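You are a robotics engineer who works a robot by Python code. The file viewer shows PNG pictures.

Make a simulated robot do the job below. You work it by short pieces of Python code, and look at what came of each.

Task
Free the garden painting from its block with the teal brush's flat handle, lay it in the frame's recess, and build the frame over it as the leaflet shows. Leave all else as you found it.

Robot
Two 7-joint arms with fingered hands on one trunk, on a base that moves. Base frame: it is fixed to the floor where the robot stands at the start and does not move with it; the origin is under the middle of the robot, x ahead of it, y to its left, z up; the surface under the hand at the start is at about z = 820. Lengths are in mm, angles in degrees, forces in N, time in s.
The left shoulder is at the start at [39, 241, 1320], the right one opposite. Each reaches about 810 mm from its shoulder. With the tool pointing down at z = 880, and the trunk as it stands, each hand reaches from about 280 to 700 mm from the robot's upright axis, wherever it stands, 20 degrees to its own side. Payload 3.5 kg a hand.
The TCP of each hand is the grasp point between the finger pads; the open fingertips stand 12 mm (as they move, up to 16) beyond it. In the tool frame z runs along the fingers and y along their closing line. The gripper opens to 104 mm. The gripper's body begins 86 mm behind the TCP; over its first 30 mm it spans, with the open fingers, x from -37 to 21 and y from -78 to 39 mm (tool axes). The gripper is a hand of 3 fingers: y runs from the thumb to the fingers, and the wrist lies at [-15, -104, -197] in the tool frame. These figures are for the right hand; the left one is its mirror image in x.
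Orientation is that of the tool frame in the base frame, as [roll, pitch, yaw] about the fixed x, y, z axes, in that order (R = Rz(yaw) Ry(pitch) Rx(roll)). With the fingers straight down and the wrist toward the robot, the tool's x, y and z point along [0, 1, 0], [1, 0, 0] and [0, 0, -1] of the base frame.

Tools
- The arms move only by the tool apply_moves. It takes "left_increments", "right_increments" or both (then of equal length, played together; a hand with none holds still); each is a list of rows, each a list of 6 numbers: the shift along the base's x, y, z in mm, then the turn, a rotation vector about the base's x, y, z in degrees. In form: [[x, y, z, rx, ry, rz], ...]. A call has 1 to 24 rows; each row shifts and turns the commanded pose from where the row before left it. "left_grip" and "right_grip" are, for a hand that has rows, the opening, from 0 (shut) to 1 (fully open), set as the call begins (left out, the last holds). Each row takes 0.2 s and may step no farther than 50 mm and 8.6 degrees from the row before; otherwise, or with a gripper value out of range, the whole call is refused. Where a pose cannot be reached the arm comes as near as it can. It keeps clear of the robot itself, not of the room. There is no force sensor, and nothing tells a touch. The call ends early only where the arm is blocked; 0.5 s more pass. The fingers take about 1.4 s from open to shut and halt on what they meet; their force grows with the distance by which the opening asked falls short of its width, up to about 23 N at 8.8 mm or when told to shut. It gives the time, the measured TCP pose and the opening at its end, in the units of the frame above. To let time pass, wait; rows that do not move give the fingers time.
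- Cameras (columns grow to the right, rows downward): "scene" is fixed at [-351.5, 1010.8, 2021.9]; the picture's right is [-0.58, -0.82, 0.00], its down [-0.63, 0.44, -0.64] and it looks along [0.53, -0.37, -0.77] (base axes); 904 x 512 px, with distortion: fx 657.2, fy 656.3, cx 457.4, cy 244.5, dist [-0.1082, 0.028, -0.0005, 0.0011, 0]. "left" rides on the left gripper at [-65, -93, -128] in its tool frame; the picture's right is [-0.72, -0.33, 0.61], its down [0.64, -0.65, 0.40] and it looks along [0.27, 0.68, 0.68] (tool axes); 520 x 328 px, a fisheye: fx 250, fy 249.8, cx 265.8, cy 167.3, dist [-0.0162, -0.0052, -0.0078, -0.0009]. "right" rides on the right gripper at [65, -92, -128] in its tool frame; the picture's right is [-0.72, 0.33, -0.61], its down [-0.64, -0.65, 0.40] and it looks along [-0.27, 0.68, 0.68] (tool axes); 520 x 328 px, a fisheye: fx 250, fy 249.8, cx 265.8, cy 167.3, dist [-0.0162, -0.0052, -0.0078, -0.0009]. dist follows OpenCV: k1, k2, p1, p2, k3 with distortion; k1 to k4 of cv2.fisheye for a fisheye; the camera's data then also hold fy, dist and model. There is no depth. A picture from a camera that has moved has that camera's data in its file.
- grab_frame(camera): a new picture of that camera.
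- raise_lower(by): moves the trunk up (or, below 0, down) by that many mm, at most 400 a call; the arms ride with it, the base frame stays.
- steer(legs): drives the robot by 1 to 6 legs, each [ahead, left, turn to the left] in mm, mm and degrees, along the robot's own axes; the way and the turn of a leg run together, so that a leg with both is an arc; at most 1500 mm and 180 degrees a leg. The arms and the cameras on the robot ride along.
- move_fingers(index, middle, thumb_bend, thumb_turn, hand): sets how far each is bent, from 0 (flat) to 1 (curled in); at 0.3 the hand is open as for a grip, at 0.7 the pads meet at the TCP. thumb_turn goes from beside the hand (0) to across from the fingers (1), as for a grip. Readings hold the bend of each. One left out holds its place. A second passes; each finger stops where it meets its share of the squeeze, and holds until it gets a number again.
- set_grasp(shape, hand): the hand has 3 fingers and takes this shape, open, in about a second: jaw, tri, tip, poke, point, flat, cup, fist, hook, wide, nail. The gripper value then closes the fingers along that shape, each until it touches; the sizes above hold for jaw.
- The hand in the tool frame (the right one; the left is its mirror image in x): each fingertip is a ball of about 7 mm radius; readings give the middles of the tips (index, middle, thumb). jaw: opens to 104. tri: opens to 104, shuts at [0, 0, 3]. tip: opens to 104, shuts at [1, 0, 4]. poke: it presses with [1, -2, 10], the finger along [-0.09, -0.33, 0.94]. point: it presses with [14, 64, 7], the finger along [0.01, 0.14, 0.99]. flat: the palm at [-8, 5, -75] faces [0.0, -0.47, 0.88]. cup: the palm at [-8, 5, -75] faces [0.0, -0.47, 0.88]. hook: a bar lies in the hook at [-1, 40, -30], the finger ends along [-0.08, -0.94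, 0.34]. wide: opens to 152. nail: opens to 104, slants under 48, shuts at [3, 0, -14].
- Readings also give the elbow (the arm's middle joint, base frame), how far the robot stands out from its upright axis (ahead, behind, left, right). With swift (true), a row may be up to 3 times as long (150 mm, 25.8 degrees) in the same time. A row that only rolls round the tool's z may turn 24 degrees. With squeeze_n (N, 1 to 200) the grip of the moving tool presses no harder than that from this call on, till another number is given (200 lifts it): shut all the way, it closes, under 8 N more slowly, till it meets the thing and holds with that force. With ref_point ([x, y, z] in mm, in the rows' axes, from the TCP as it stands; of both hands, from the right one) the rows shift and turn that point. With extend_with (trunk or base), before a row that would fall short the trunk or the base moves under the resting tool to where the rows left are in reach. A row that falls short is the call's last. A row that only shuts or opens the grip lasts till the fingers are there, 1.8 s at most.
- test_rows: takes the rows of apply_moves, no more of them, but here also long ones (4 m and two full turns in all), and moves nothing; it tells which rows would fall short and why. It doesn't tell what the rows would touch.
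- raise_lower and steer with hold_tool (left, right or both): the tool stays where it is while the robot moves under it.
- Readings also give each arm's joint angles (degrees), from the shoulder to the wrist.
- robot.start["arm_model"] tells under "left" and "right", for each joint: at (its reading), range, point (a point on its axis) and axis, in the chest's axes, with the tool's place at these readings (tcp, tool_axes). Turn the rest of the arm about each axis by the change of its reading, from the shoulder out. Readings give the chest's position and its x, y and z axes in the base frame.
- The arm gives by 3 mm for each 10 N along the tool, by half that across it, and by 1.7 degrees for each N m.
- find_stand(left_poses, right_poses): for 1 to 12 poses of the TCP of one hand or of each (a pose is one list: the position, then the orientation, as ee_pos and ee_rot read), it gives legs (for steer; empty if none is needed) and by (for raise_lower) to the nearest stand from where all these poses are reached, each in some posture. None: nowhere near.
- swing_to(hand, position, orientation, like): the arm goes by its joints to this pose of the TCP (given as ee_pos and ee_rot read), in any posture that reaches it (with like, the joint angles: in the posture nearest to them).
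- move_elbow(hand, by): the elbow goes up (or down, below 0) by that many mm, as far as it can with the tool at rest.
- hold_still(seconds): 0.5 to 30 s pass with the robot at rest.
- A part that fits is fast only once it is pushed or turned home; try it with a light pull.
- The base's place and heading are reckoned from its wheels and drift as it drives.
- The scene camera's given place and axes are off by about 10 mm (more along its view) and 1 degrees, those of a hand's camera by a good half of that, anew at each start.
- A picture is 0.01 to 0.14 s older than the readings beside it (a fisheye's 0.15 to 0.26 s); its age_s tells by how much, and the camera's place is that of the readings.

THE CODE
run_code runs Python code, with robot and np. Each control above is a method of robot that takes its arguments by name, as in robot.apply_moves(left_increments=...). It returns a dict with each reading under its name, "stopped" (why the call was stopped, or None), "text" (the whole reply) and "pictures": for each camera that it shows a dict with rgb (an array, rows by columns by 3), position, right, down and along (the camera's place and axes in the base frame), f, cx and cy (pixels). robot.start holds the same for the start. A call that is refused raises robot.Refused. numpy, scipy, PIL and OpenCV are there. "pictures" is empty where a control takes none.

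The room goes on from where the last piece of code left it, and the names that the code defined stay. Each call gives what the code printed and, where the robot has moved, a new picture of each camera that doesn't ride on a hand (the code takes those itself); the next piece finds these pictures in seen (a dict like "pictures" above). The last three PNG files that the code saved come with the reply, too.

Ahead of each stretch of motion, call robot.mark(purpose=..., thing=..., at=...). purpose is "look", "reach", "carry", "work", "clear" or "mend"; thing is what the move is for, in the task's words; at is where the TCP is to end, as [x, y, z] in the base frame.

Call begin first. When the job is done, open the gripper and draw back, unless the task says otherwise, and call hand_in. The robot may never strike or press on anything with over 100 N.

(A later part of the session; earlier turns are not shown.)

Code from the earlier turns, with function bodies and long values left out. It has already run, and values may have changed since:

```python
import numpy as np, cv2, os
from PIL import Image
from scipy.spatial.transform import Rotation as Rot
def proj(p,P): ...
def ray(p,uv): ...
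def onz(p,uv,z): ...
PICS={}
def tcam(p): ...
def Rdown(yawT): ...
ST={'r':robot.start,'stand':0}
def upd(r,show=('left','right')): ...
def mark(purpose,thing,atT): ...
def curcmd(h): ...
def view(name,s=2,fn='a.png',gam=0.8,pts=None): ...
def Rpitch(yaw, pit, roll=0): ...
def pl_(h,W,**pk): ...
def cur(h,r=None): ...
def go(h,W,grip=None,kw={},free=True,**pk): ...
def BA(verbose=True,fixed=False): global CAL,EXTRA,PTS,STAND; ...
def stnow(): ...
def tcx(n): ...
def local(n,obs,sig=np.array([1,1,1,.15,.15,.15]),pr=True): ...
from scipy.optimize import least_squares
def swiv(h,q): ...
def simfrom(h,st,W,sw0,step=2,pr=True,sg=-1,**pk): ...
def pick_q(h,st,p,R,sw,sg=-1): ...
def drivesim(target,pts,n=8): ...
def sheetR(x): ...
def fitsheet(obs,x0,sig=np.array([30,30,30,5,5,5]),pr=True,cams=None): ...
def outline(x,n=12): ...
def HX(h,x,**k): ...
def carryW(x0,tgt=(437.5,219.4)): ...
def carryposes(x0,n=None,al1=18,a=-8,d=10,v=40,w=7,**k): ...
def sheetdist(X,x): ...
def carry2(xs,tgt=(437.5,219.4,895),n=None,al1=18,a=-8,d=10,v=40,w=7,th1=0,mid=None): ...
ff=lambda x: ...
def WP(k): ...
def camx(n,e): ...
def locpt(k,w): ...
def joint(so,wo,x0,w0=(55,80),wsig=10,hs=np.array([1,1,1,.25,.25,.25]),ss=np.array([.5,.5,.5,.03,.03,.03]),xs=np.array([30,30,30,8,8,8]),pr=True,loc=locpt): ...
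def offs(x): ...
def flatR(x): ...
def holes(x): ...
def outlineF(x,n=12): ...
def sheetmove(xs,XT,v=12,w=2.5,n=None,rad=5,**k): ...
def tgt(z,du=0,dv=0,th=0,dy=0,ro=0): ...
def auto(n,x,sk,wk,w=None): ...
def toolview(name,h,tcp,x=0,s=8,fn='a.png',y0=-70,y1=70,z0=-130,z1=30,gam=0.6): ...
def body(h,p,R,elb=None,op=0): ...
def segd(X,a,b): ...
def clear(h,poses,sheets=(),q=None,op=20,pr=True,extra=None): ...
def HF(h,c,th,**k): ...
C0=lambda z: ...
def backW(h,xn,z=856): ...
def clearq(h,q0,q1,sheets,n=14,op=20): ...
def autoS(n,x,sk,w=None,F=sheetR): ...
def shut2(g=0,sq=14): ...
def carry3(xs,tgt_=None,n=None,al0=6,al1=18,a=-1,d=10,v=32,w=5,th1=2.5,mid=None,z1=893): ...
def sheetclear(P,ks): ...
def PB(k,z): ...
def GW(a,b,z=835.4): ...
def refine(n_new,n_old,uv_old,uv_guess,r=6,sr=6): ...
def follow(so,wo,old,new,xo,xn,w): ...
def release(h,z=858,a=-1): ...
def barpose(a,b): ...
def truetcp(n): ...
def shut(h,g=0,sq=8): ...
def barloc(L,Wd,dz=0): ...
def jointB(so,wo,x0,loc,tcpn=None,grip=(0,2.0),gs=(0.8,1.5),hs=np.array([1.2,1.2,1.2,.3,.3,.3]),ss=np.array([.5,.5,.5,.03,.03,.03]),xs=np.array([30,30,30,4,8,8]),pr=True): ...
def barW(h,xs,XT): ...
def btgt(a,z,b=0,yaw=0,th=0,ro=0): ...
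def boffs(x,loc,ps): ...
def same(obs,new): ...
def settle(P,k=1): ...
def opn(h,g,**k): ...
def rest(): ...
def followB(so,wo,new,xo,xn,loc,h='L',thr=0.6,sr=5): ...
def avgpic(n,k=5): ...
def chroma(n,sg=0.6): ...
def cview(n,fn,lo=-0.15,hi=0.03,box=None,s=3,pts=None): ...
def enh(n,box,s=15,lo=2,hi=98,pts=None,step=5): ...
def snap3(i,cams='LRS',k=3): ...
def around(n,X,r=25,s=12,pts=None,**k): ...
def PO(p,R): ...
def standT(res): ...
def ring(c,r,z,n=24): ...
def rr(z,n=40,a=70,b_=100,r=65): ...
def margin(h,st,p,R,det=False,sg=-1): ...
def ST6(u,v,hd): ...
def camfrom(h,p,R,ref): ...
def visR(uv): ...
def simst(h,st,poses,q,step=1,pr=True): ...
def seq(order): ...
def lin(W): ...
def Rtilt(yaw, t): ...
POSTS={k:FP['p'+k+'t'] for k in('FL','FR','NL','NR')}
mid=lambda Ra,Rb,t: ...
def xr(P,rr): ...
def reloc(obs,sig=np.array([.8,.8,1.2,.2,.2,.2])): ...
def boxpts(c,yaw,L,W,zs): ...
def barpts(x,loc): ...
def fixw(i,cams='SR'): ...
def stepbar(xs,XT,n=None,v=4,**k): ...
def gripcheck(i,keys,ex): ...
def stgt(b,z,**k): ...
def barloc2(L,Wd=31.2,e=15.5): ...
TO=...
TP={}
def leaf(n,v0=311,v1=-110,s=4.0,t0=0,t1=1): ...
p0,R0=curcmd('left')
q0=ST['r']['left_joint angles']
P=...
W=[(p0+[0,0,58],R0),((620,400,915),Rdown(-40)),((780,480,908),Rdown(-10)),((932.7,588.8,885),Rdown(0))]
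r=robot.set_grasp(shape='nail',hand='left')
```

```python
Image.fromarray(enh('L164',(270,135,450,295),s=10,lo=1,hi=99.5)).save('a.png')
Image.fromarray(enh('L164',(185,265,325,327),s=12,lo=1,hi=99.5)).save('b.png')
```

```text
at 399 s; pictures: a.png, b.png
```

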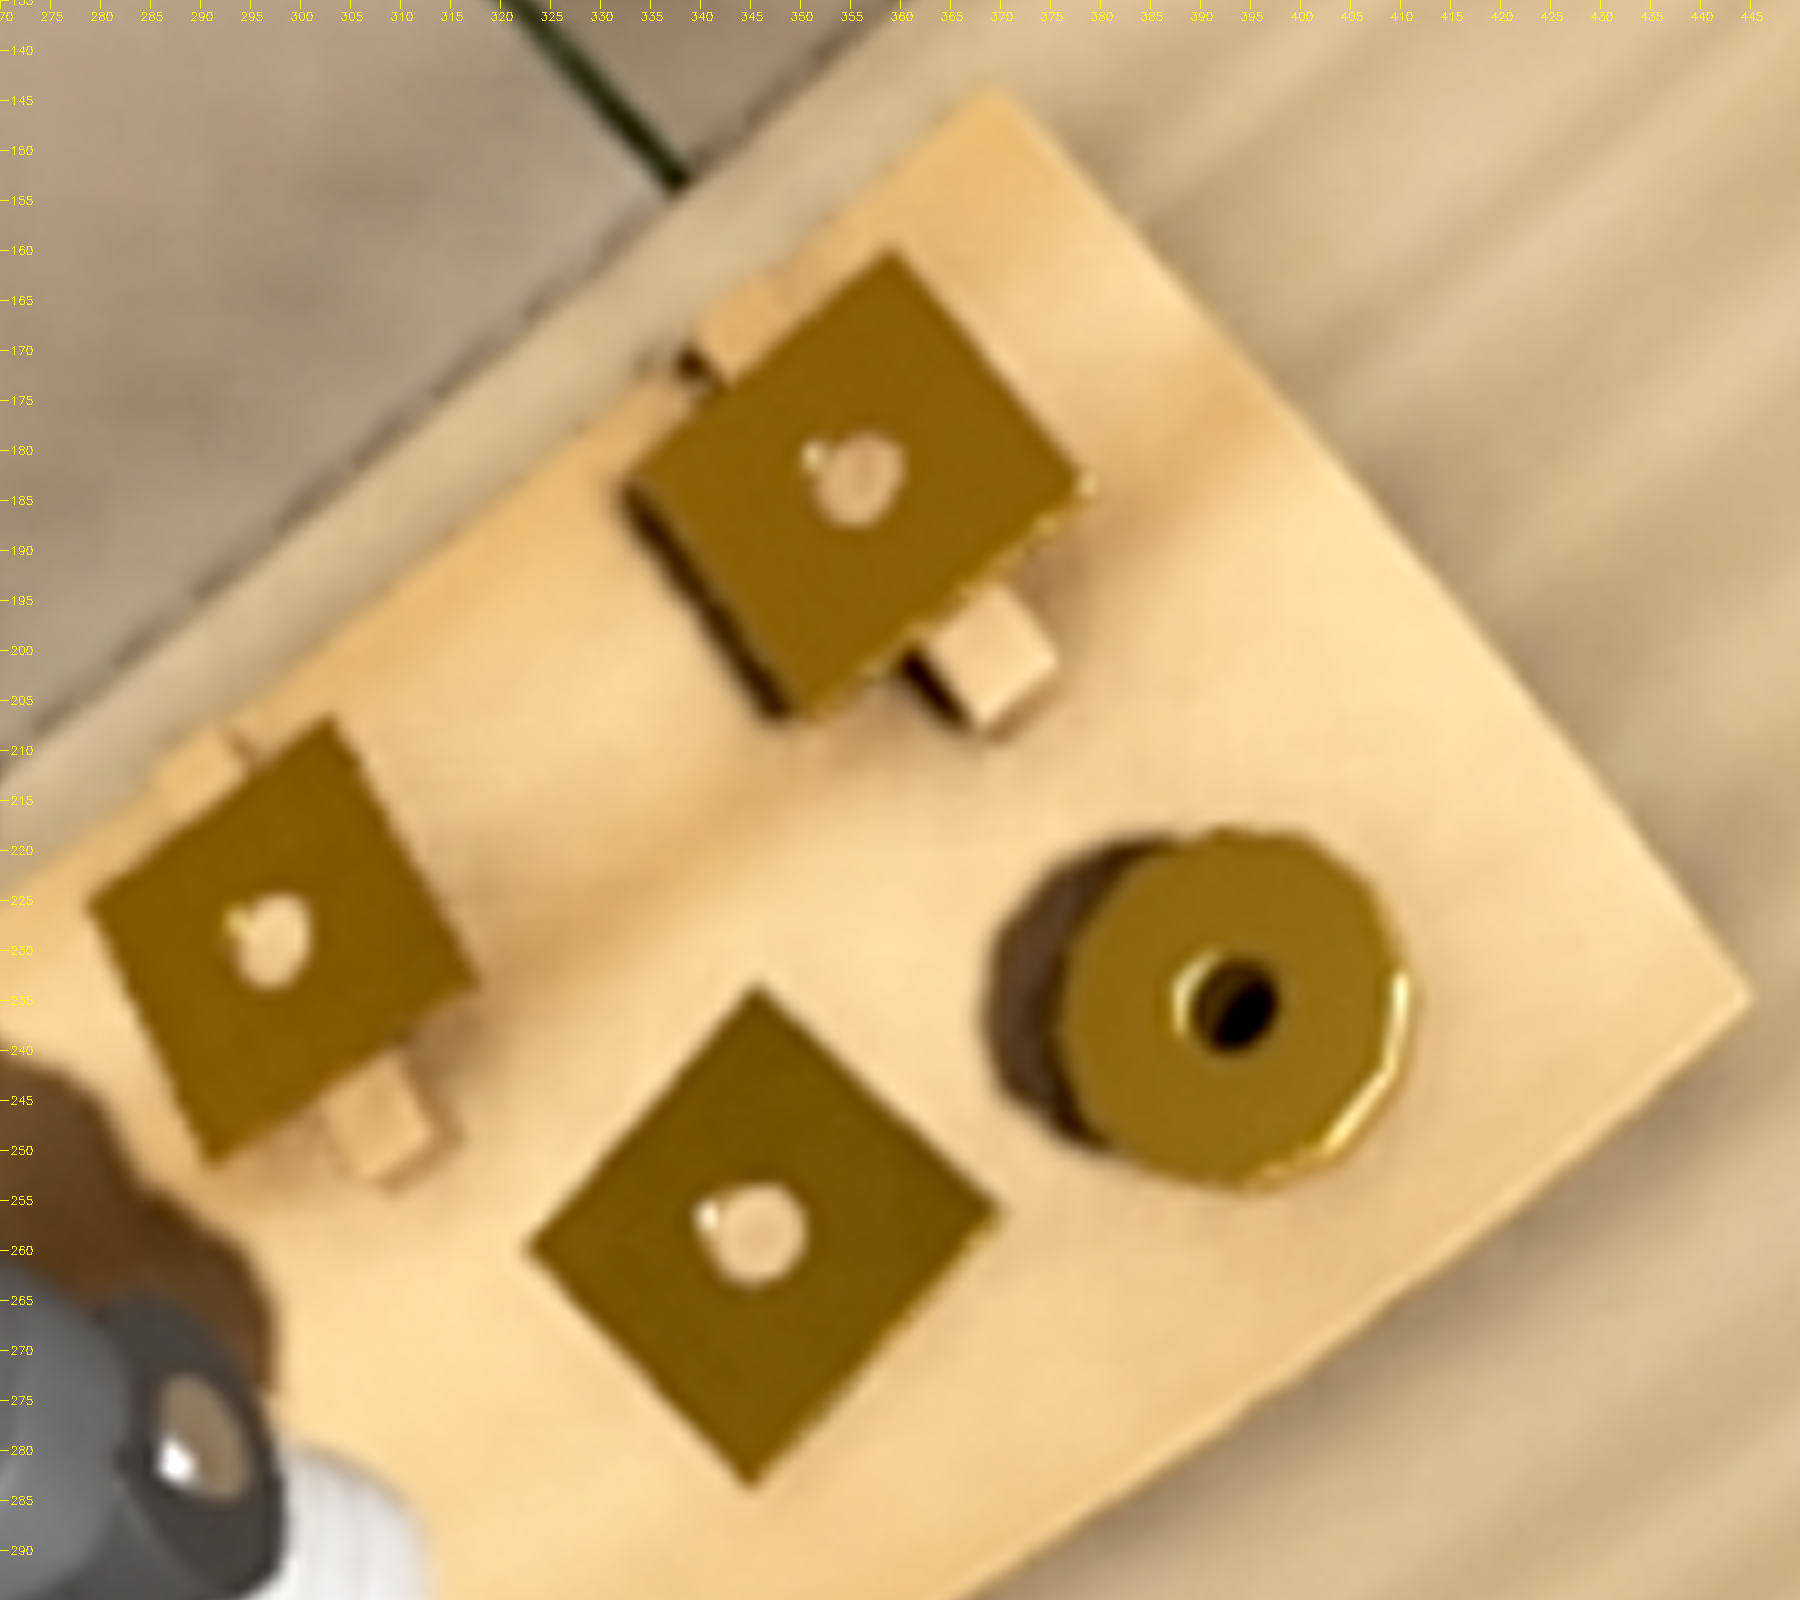

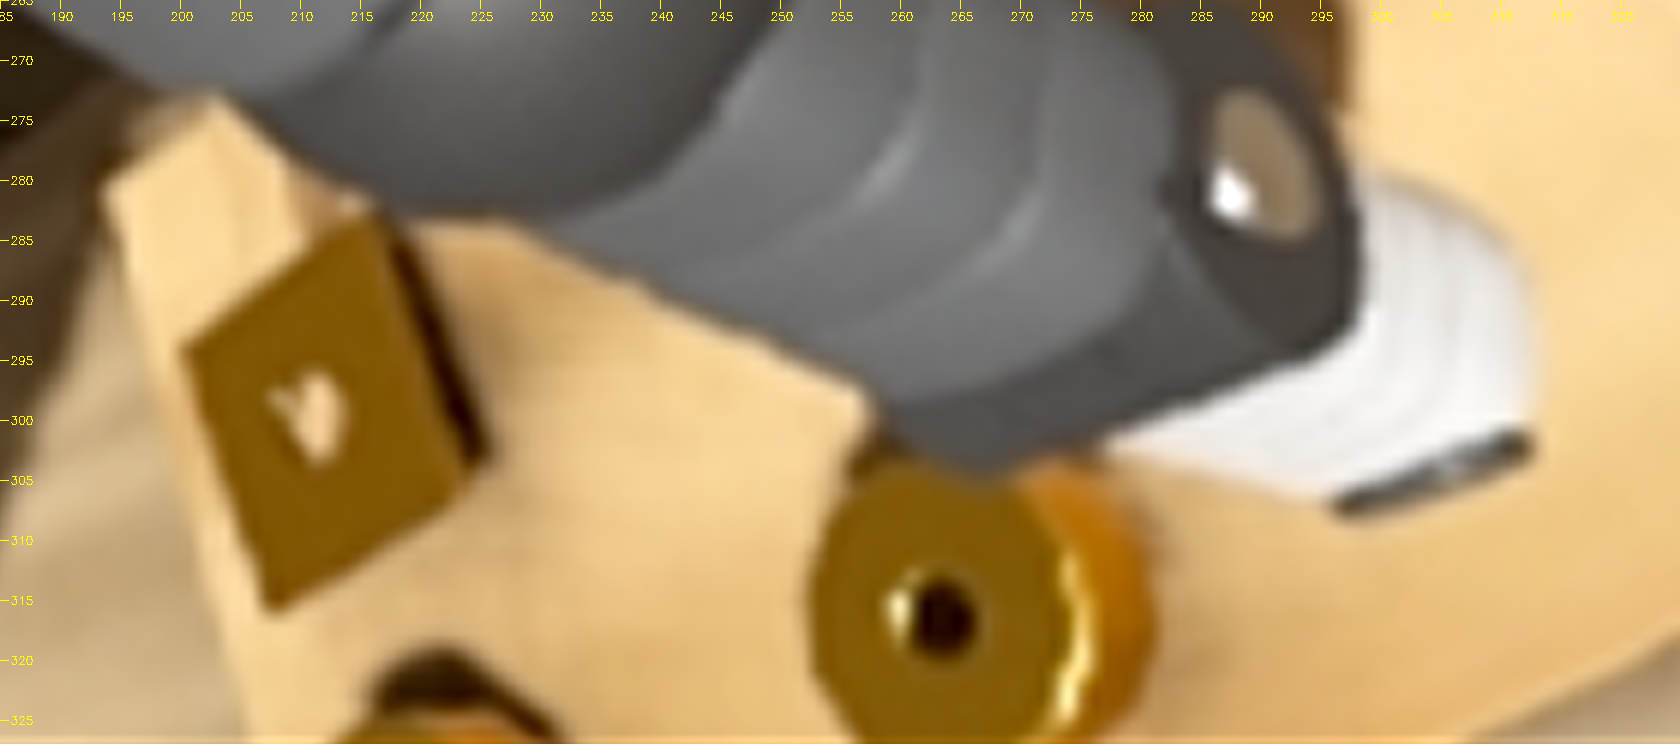

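```python
o164={'tFR':(369.2,143.2),'tNR':(445.3,234.6),'P1':(355.5,182.5),'P1FR':(359,159.6),'P1FL':(332.6,182.3),'P1NR':(378.8,183.3),'P1NL':(350.3,207.6),
'P2':(296.8,228.8),'P2FR':(303,206.3),'P2FL':(278.4,225.3),'P2NR':(317.7,233.4),'P2NL':(291.2,251.6),
'P4':(345.3,258.2),'P4FR':(345.6,233.3),'P4NR':(370.2,256),'P4NL':(345.1,284),'P4FL':(322.3,259.7),'N4':(393.2,235.3),'N3':(263.2,316.4),
'P3':(211.1,299.6),'P3FR':(215.7,282.5),'P3FL':(200.2,294),'P3NL':(207.6,316.3),'rg1NR':(375.7,200.8),'rg1NL':(367.7,207.8),'rg2NR':(313,248.3),'rg2NL':(306.2,253),'rg2FR':(292.3,208.3),'rg2FL':(285,213.3),'tFL':(193.7,280.7)}
oS={'P1FR':(277.1,240.8),'P1NR':(285,246.2),'P1NL':(276.5,252.7),'P1FL':(269.2,247.5),'P2FR':(258.4,256.7),'P2NR':(266.2,262.4),'P2NL':(257.8,269),'P2FL':(250,263.5),'P3FR':(222.7,292.6),'P3NL':(222.2,305.6),'P3FL':(214.2,300),'P4FR':(276,261.9),'P4NR':(285.3,265.2),'P4NL':(279.5,274.2),'P4FL':(269.8,270.2),'P3':(222.2,299.3),'N3':(253.7,289.8),'tFL':(202.6,302.9)}
TO2={k:dict(v) for k,v in TO.items()}
for k,u in o164.items(): TO2.setdefault(k,{})['L164']=u
for k,u in oS.items(): TO2.setdefault(k,{})['S160']=u
K=[k for k in TO2 if len(TO2[k])>1 and k not in('rg1NR','rg1NL','P1FL')]
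N=sorted({n for k in K for n in TO2[k]}); print(N)
def x0_(k): return TP[k] if k in TP else onz(tcam('L164'),TO2[k]['L164'],836)[0]
def fb(z):
    C={n:camx(n,z[6*i:6*i+6]) for i,n in enumerate(N)}; X=z[6*len(N):].reshape(-1,3)
    r=[(proj(C[n],X[j])[0]-u)/0.4 for j,k in enumerate(K) for n,u in TO2[k].items()]
    pri=[(z[6*i:6*i+6]-(EXTRA.get(n,np.zeros(6)) if n!='L164' else 0))/(np.array([.5,.5,.5,.02,.02,.02]) if n[0]=='S' else np.array([2,2,2,.4,.4,.4]) if n=='L164' else np.array([.7,.7,.7,.15,.15,.15])) for i,n in enumerate(N)]
    return np.r_[np.concatenate(r),np.concatenate(pri)]
s=least_squares(fb,np.r_[np.concatenate([EXTRA.get(n,np.zeros(6)) for n in N]),np.concatenate([x0_(k) for k in K])],loss='soft_l1')
X=s.x[6*len(N):].reshape(-1,3); TQ=dict(zip(K,X))
for k in K: print(k,TQ[k].round(1))
EXTRA['L164']=s.x[6*N.index('L164'):][:6]; print(EXTRA['L164'].round(2), truetcp('L164')[0].round(1), curcmd('left')[0].round(1), np.abs(s.fun).max())
```

```text
['L133', 'L148', 'L149', 'L155', 'L156', 'L164', 'S160']
tNR [858.1 499.6 829. ]
tNRb [856.4 500.5 822.7]
tFR [957.  498.8 828.8]
P1 [932.2 529.1 838.4]
P1FR [946.  515.2 838.2]
P1NR [919.1 515.8 837.2]
P2 [933.  589.4 838. ]
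P4 [890.9 568.8 830.5]
N4 [880.  529.7 842.3]
P1NL [917.3 543.2 841.4]
P2FR [946.6 575.2 837.6]
P2FL [945.4 601.9 840.1]
P2NR [918.8 576.  837.2]
P2NL [918.5 602.  839.6]
P4FR [907.3 558.6 830.4]
P4NR [880.9 552.1 830.7]
P4NL [873.9 578.9 830.2]
P4FL [900.3 584.9 831.7]
N3 [881.4 649.3 841.9]
P3 [922.5 708.  837.3]
P3FR [936.7 694.8 836.8]
P3FL [934.2 720.6 838.9]
P3NL [907.5 719.6 838.3]
tFL [959.5 738.4 828.1]
[ 0.61 -0.45 -2.14  0.08 -0.29 -0.02] [932.  587.1 885.4] [933.1 588.8 884.9] 1.5030844517974629
at 399 s; pictures: none, as the robot has not moved
```

```python
c=tcx('L164')
for k,u in o164.items():
    z=836.4 if k[:2]=='rg' else 830.4 if k[:2]=='P4' else 838 if k[0]=='P' else 842 if k[0]=='N' else 828.7
    print(k,onz(c,u,z)[0].round(1))
for u in [(393.3,217.7),(411.3,235),(394,254),(376,236)]: print(onz(c,u,842)[0].round(1))
for u in [(393.8,230.7),(397.8,235.3),(393,240.3),(388.7,235.7)]: print('nut hole',onz(c,u,842)[0].round(1))
for u in [(346,253.3),(350.6,258),(345,263.7),(340.5,258.5)]: print('P4 hole',onz(c,u,830.4)[0].round(1))
# nail of thumb in the tool frame
p,R=cur('left'); ct=tcam('L164'); 
for u in [(296,307.5),(312.7,302)]:
    d=R.T@ray(ct,u)[0]; o=R.T@(ct['position']-p); print('nail', [(o+d*(z-o[2])/d[2]).round(1) for z in (3,6,9)])
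d=R.T@ray(ct,(301,293))[0]; print((o+d*(1.9-o[2])/d[2]).round(1))
```

```text
tFR [957.1 498.9 828.7]
tNR [857.9 500.  828.7]
P1 [932.4 529.  838. ]
P1FR [946.  515.3 838. ]
P1FL [946.1 543.4 838. ]
P1NR [919.  515.5 838. ]
P1NL [918.7 543.6 838. ]
P2 [933.1 589.3 838. ]
P2FR [946.4 575.1 838. ]
P2FL [946.7 602.9 838. ]
P2NR [918.4 575.7 838. ]
P2NL [919.2 602.8 838. ]
P4 [890.9 568.9 830.4]
P4FR [907.3 558.7 830.4]
P4NR [880.9 552.1 830.4]
P4NL [873.8 578.8 830.4]
P4FL [900.8 585.4 830.4]
N4 [880.1 529.6 842. ]
N3 [881.4 649.3 842. ]
P3 [922.2 707.3 838. ]
P3FR [936.1 693.6 838. ]
P3FL [934.6 721.6 838. ]
P3NL [907.4 719.8 838. ]
rg1NR [910.5 525.4 836.4]
rg1NL [910.3 533.2 836.4]
rg2NR [911.1 585.5 836.4]
rg2NL [911.2 592.4 836.4]
rg2FR [952.6 584.8 836.4]
rg2FL [953.3 593.  836.4]
tFL [959.4 737.9 828.7]
[889.9 522.6 842. ]
[872.1 519.7 842. ]
[869.3 536.2 842. ]
[887.4 539.5 842. ]
nut hole [882.4 527.5 842. ]
nut hole [878.  527.1 842. ]
nut hole [877.4 531.6 842. ]
nut hole [881.9 532.2 842. ]
P4 hole [893.8 566.5 830.4]
P4 hole [888.6 565.3 830.4]
P4 hole [887.4 571.2 830.4]
P4 hole [893.  572.2 830.4]
nail [array([  7.1, -65. ,   3. ]), array([  8.8, -64.4,   6. ]), array([ 10.5, -63.8,   9. ])]
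nail [array([ -3.9, -66.9,   3. ]), array([ -2.4, -66.3,   6. ]), array([ -1. , -65.8,   9. ])]
[ -0.2 -59.    1.9]
at 399 s; pictures: none, as the robot has not moved
```

```python
mark('reach','corner plate',(932.8,589.2,850))
off=np.array([-1.1,-1.7,0.5])
r=go('left',[(np.array([932.8,590.5,851])-off,Rdown(0))],grip=0.31,n=7); r=rest(); print(r['left_fingertips'],r['left_bend'],r['left_grip_width'])
snap3(165,'L',k=4); view('L165',s=3,fn='a.png'); Image.fromarray(enh('L165',(215,150,335,270),s=14,lo=1,hi=99.5)).save('b.png')
```

```text
left t 400.9 [934.9 591.9 850.2] z [-0.004  0.002 -1.   ] y [ 1.    -0.003 -0.004] w 31.7 elb [ 615.  770. 1118.] q [14, 66, -11, 62, 39, -52, 55]
   err [ 1.5 -0.5 -0.5] [ 0.16  0.33 -0.28]
[[-1.9, 23.3, -14.1], [8.4, -4.0, -47.3], [-1.7, -23.9, -15.6]] [0.7, 0.93, 0.5, 1.0] 31.7
at 401 s; pictures: scene, a.png, b.png
```

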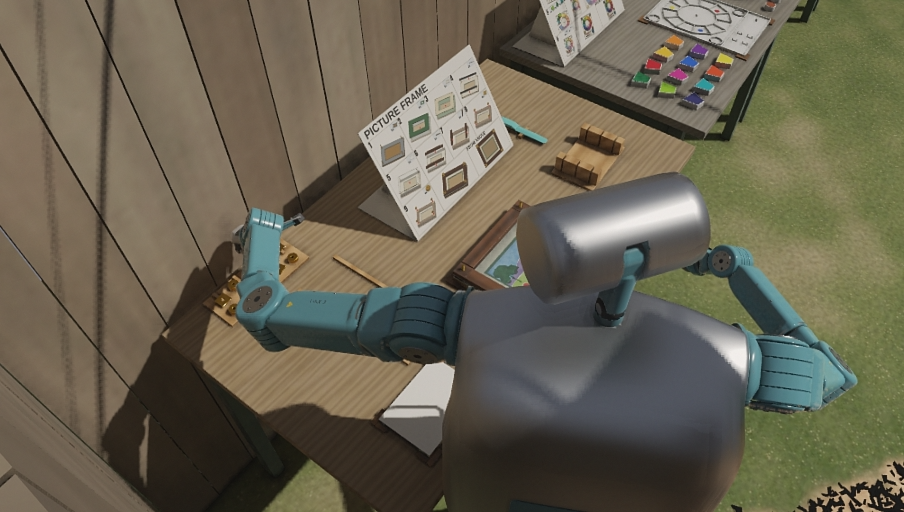

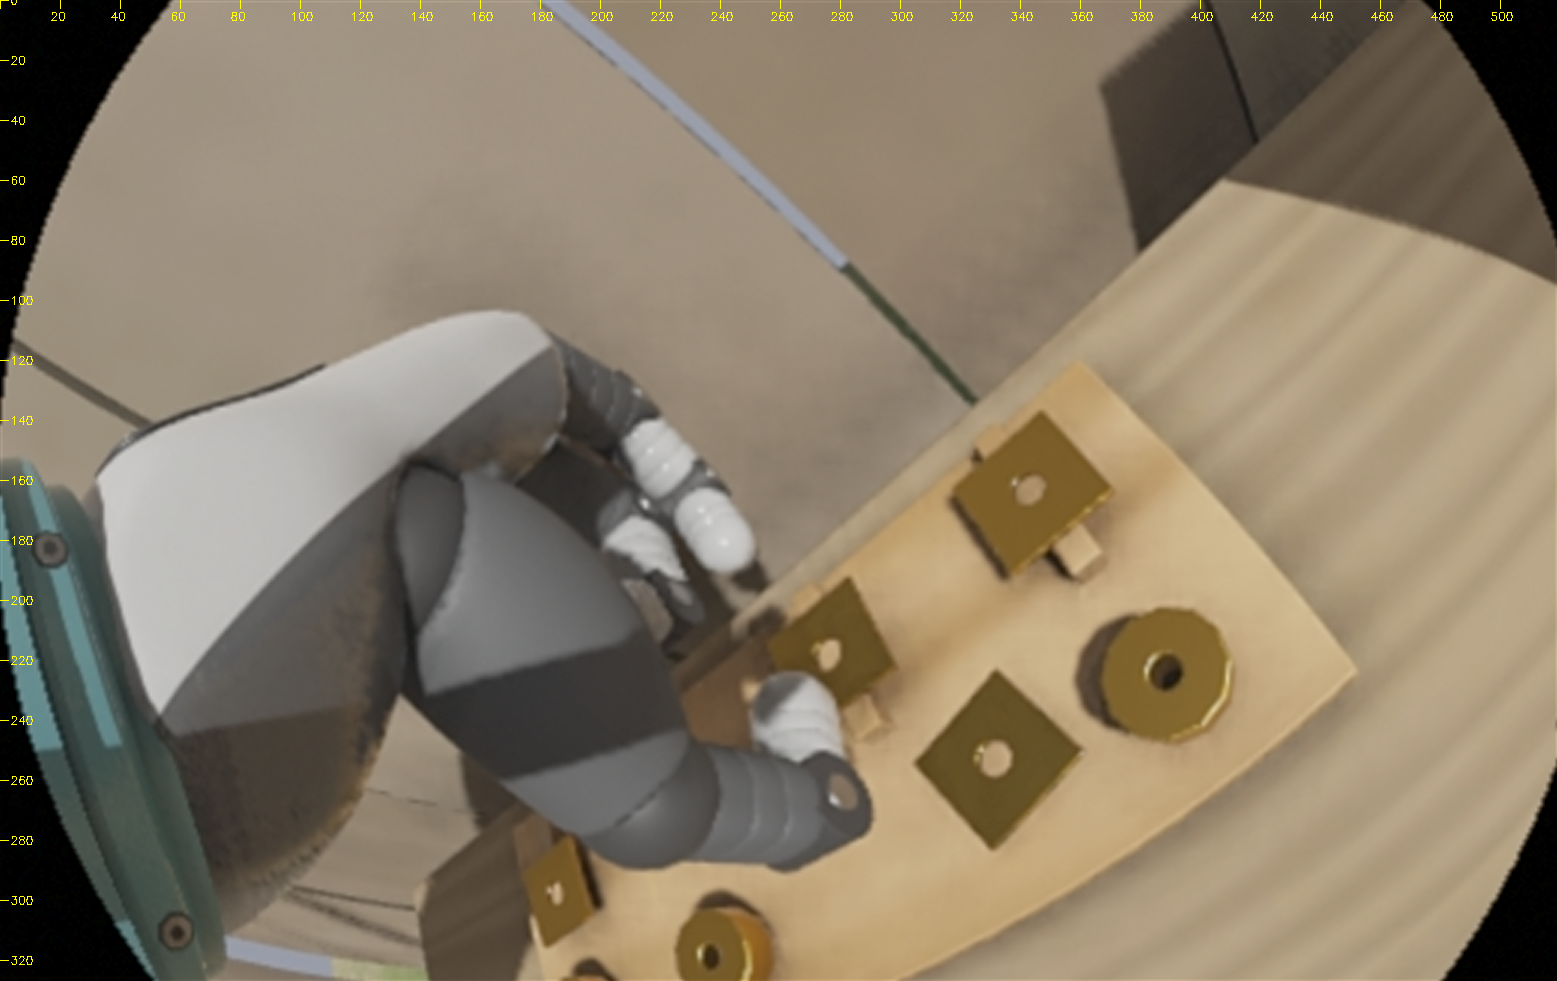

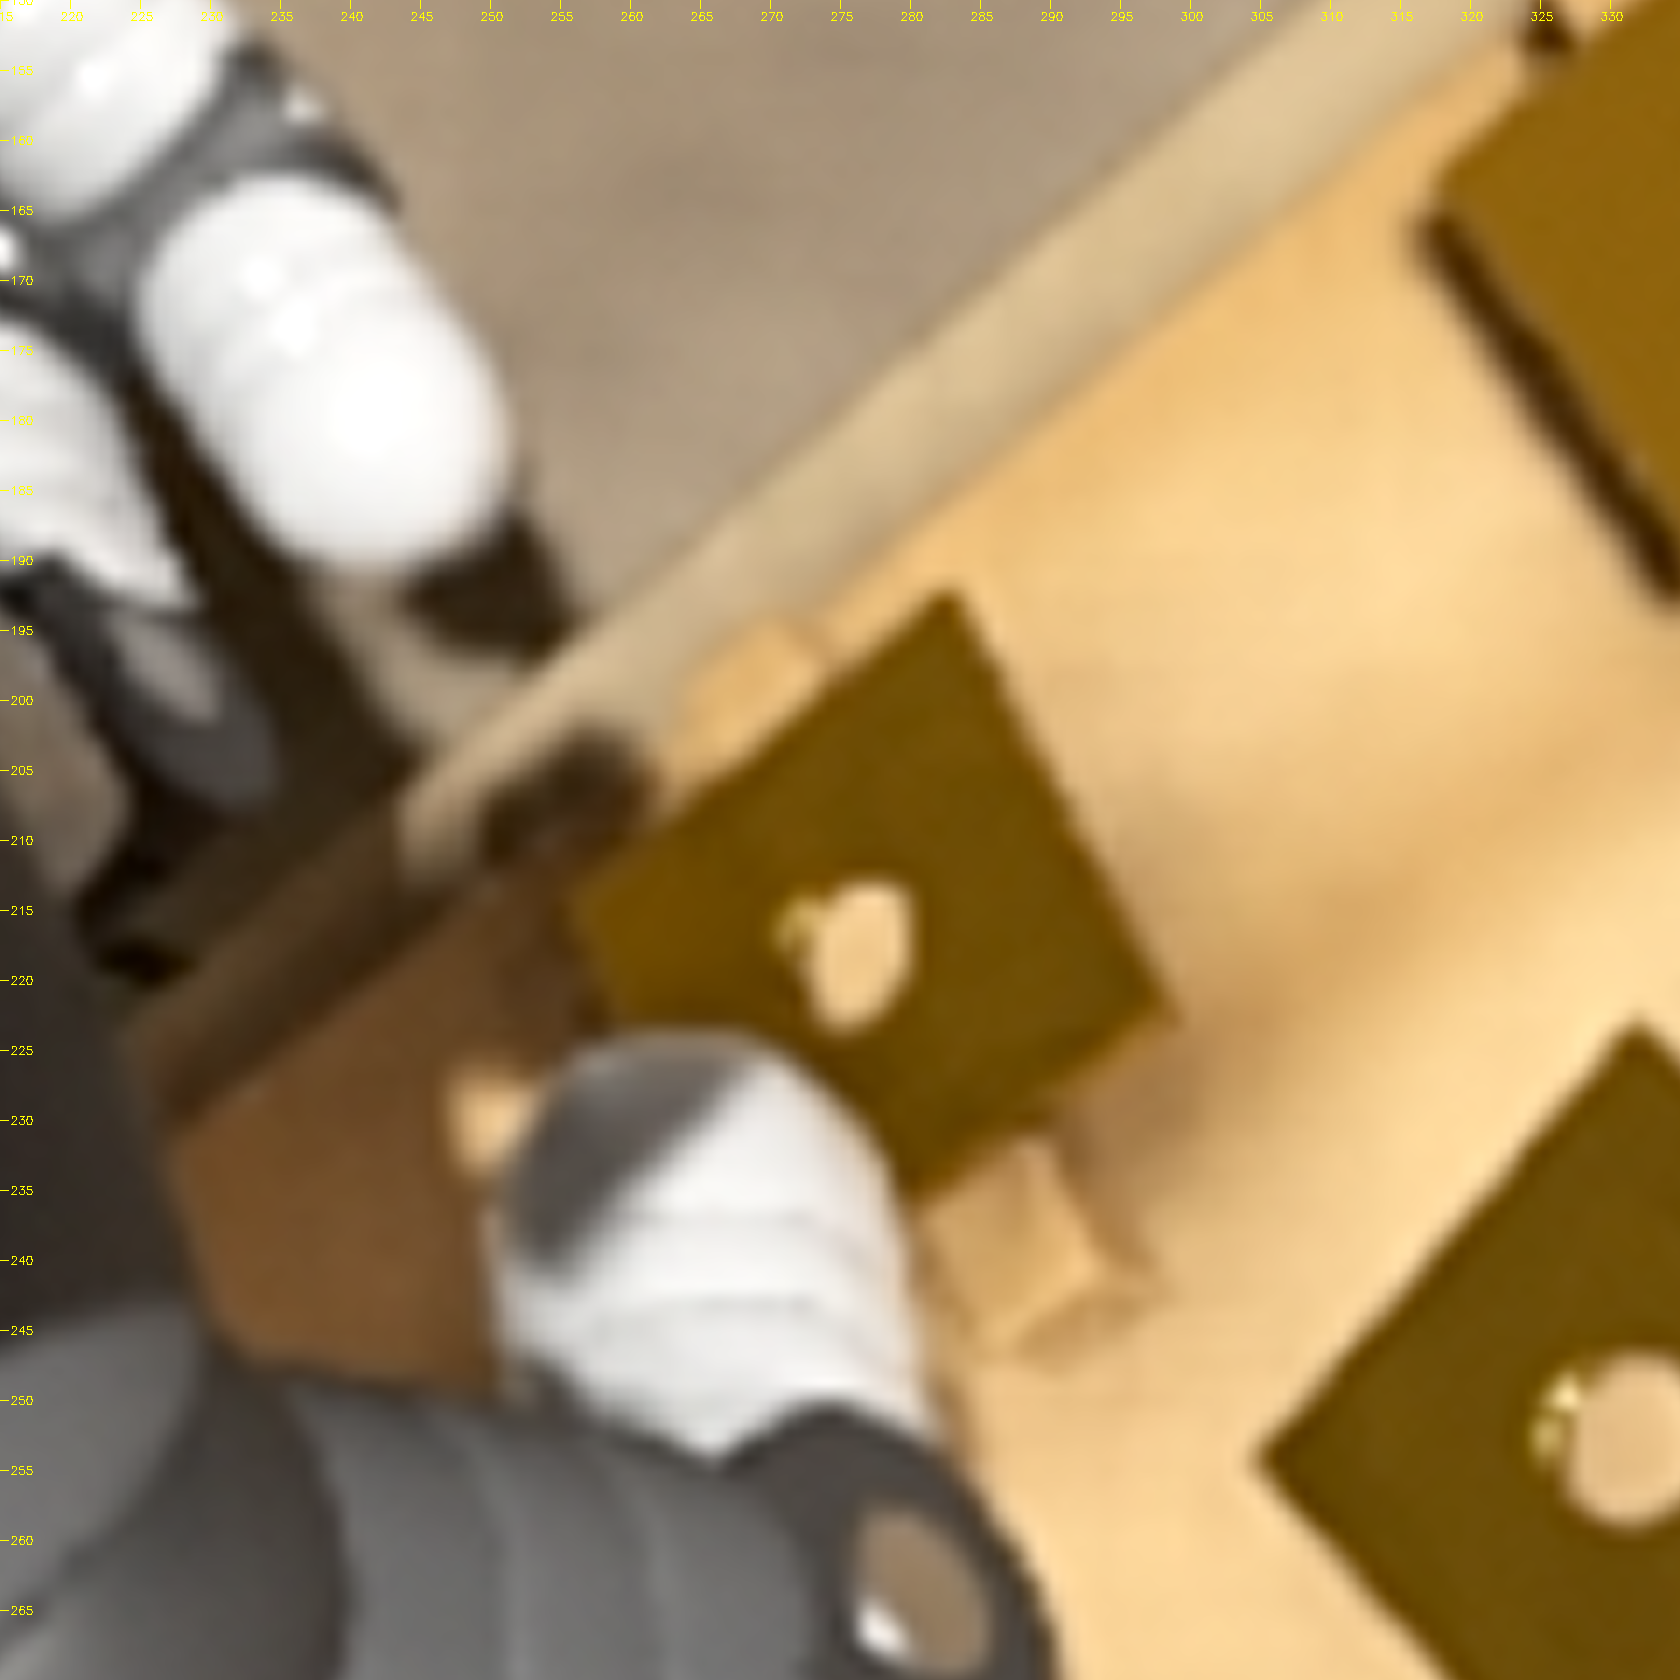

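```python
a=enh('R163',(35,190,95,265),s=10,lo=1,hi=99.5); b=enh('R163',(230,170,290,245),s=10,lo=1,hi=99.5); c_=enh('L164',(200,130,260,205),s=10,lo=1,hi=99.5)
Image.fromarray(np.hstack([a,b,c_])).save('a.png')
print(PICS['R150'].keys() if 'R150' in PICS else PICS['R151'].keys())
p,R=cur('left'); ct=tcam('L165'); o=R.T@(ct['position']-p)
def intool(n,u,x=None,z=None):
    d=R.T@ray(tcam(n),u)[0]; return (o+d*((x-o[0])/d[0] if x is not None else (z-o[2])/d[2])).round(1)
print('thumb DIP now',intool('L165',(281,264),x=-10.5),'open',intool('L164',(290,279),x=-9))
print('index DIP now',intool('L165',(236,158),x=-9.5), 'ball', intool('L165',(241,180.5),x=-1.9),intool('L165',(265,237),x=-1.7))
# other-hand views
res=[]
for n in PICS:
    if n[0]=='R' and 'L'+n[1:] in PICS:
        try:
            cl=tcam('L'+n[1:]); cr=tcam(n); 
            tl=cl['position']+cl['along']*170; tr=cr['position']+cr['along']*170
            for nm,cc,t in((n,cr,tl),('L'+n[1:],cl,tr)):
                uv=proj(cc,t)[0]; d=t-cc['position']
                if 20<uv[0]<500 and 10<uv[1]<320 and d@cc['along']>0: res.append((round(np.linalg.norm(d)),nm,uv.round().tolist()))
        except Exception as e: pass
res.sort(); print(res[:25])
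```

```text
dict_keys(['position', 'right', 'down', 'along', 'f', 'cx', 'cy', 'fy', 'dist', 'model', 'age_s', 'rgb', 'cam', 'stand', 'name', 'tcp', 'tips', 'avg'])
thumb DIP now [-10.5 -47.5 -24.3] open [ -9.  -54.9 -19.2]
index DIP now [ -9.5  34.4 -23. ] ball [ -1.9  23.5 -14.5] [ -1.7 -22.7 -12.9]
[(137, 'L51', [495.0, 68.0]), (156, 'R71', [47.0, 73.0]), (156, 'R72', [47.0, 73.0]), (169, 'L42', [495.0, 52.0]), (190, 'L40', [497.0, 36.0]), (190, 'L41', [497.0, 36.0]), (192, 'L151', [452.0, 14.0]), (242, 'R74', [72.0, 33.0]), (272, 'L71', [188.0, 279.0]), (272, 'L72', [188.0, 279.0]), (284, 'R82', [71.0, 129.0]), (290, 'R136', [78.0, 157.0]), (290, 'R75', [66.0, 84.0]), (293, 'R137', [80.0, 158.0]), (293, 'R80', [63.0, 106.0]), (297, 'R78', [66.0, 95.0]), (298, 'R76', [65.0, 96.0]), (301, 'R138', [85.0, 162.0]), (303, 'R81', [63.0, 97.0]), (312, 'L82', [105.0, 129.0]), (315, 'R147', [171.0, 14.0]), (315, 'R151', [188.0, 96.0]), (316, 'R152', [190.0, 98.0]), (317, 'R139', [92.0, 167.0]), (320, 'L69', [243.0, 247.0])]
at 401 s; pictures: a.png
```

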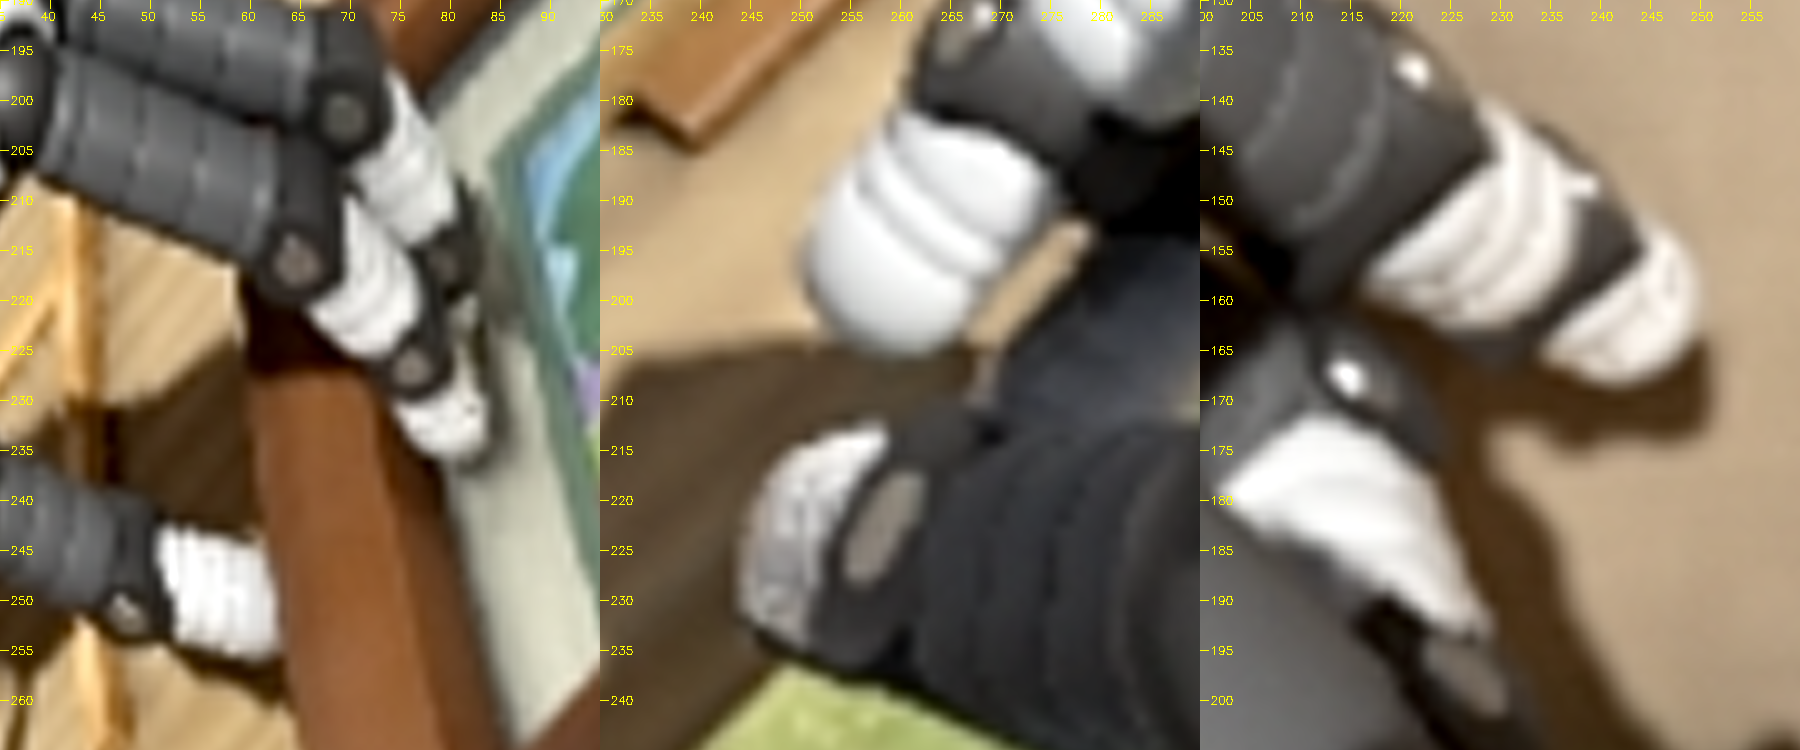

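```python
c=tcx('L164'); TR={}
for k,u in o164.items():
    z=836.4 if k[:2]=='rg' else 830.3 if k[:2]=='P4' else 838 if k[0]=='P' else 842 if k[0]=='N' else 828.7
    TR[k]=onz(c,u,z)[0]
def trayloc(n,keys,ref='L164',obs=None,sr=6,thr=0.7,extra0=None):
    obs=obs or o164; EXTRA[n]=EXTRA[ref] if extra0 is None else extra0; O=[]
    for k in keys:
        g=proj(tcx(n),TR[k])[0]
        if not(8<g[0]<512 and 8<g[1]<320): continue
        uv,sc=refine(n,ref,obs[k],g,r=5,sr=sr)
        if sc>thr: O.append((TR[k],uv)); print(k,np.round(uv,1),np.round(uv-g,1),round(sc,2),end=' | ')
    print(); local(n,O,sig=np.array([2,2,2,.3,.3,.3])); p,R=truetcp(n); pc,Rc=curcmd('left')
    print('true',p.round(1),'cmd',pc.round(1),'off',(p-pc).round(1),'rot',np.degrees(Rot.from_matrix(R@Rc.T).as_rotvec()).round(2)); return p,R
pt,Rt=trayloc('L165',['tFR','tNR','P1','P1FR','P1NR','P1NL','P2','P2FR','P2NR','P4','P4FR','P4NR','P4NL','P4FL','N4','N3','P3','rg1NR'])
```

```text
tFR [359.6 119.8] [-0.  0.] 0.96 | tNR [452.4 223.2] [-0.2 -0.2] 0.99 | P1 [342.9 162.9] [-0.2 -0. ] 0.93 | P1FR [347.  136.7] [-0.2 -0.2] 0.99 | P1NR [370.6 162.3] [-0.  -0.5] 0.95 | P1NL [336.9 193.1] [-0.  1.] 0.96 | P2 [275.8 217.6] [ 0.2 -0.5] 0.97 | P2FR [283.1 192.2] [0. 0.] 0.99 | P2NR [298.6 222.6] [-0.3 -0.5] 0.98 | P4 [331.9 252.4] [ 0.5 -0.5] 0.82 | P4FR [332.  222.9] [-0.  -0.2] 1.0 | P4NR [360.9 250. ] [-0.3 -0.3] 0.99 | P4NL [330.9 283.7] [ 0.  -0.2] 0.99 | P4FL [304.4 254.3] [-0.2 -0.2] 0.99 | N4 [387.4 223.4] [-1.2 -0.7] 0.82 | N3 [236.4 318.5] [-0.2 -0.5] 0.96 | P3 [185.2 297.5] [-0.  -0.2] 0.98 | rg1NR [367.2 183.5] [ 0. -0.] 0.96 | 
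L165 extra [ 1.    0.14 -2.59 -0.07 -0.14  0.06] res 1.26
true [932.6 590.1 851. ] cmd [934.2 592.1 850.4] off [-1.6 -2.   0.6] rot [-0.08  0.13 -0.22]
at 401 s; pictures: none, as the robot has not moved
```

```python
off=pt-curcmd('left')[0]
mark('reach','corner plate',(932.3,591.2,828))
r=go('left',[(np.array([932.3,591.2,833])-off,Rpitch(0.2,1.5))],grip=0.175,n=5); r=rest(); print(r['left_fingertips'],r['left_bend'],r['left_grip_width'])
snap3(166,'L',k=4); Image.fromarray(enh('L166',(205,150,325,270),s=14,lo=1,hi=99.5)).save('b.png')
pt,Rt=trayloc('L166',['tFR','tNR','P1','P1FR','P1NR','P1NL','P2FR','P2NR','P4FR','P4NR','P4NL','P4FL','N3','P3','rg1NR'],extra0=EXTRA['L165'])
print((pt+np.array(r['left_fingertips'])@Rt.T).round(1))
```

```text
left t 402.7 [934.9 592.9 832. ] z [ 0.025  0.    -1.   ] y [1.    0.001 0.025] w 18.0 elb [ 611.  768. 1108.] q [13, 64, -12, 60, 35, -50, 58]
   err [ 1.6 -0.4 -0.6] [ 0.01  0.12 -0.26]
[[-2.8, 16.5, -13.6], [9.1, -3.9, -46.8], [-2.3, -17.0, -15.1]] [0.72, 0.93, 0.5, 1.0] 19.0
tFR [353.3 106.1] [0.7 0.5] 0.91 | tNR [456.  215.6] [-0.  1.] 0.98 | P1 [333.8 149.4] [0.7 0.2] 0.83 | P1FR [338.4 122.2] [ 0.3 -0. ] 0.98 | P1NR [362.8 148.6] [0.3 0.5] 0.96 | P1NL [326.6 183.4] [1. 3.] 0.96 | P2FR [269.3 182.9] [0.  0.7] 0.98 | P2NR [284.6 214.7] [0.5 0. ] 0.95 | P4FR [320.2 215.7] [-0.   0.5] 1.0 | P4NR [352.2 245.9] [0.5 0.7] 0.98 | P4NL [317.6 283.3] [0.2 0.5] 0.99 | P4FL [289.8 250.4] [-0.3  0.8] 0.98 | N3 [216.3 318.2] [0.2 0.2] 0.93 | rg1NR [359.2 171.3] [0.5 0.7] 0.93 | 
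L166 extra [ 0.73 -0.48 -2.39  0.06 -0.16  0.12] res 2.42
true [933.1 591.1 833.1] cmd [934.2 593.1 832.2] off [-1.1 -1.9  0.9] rot [-0.18  0.16 -0.05]
[[949.3 588.4 847.1]
 [928.1 600.4 879.8]
 [915.7 588.9 847.8]]
at 403 s; pictures: scene, b.png
```

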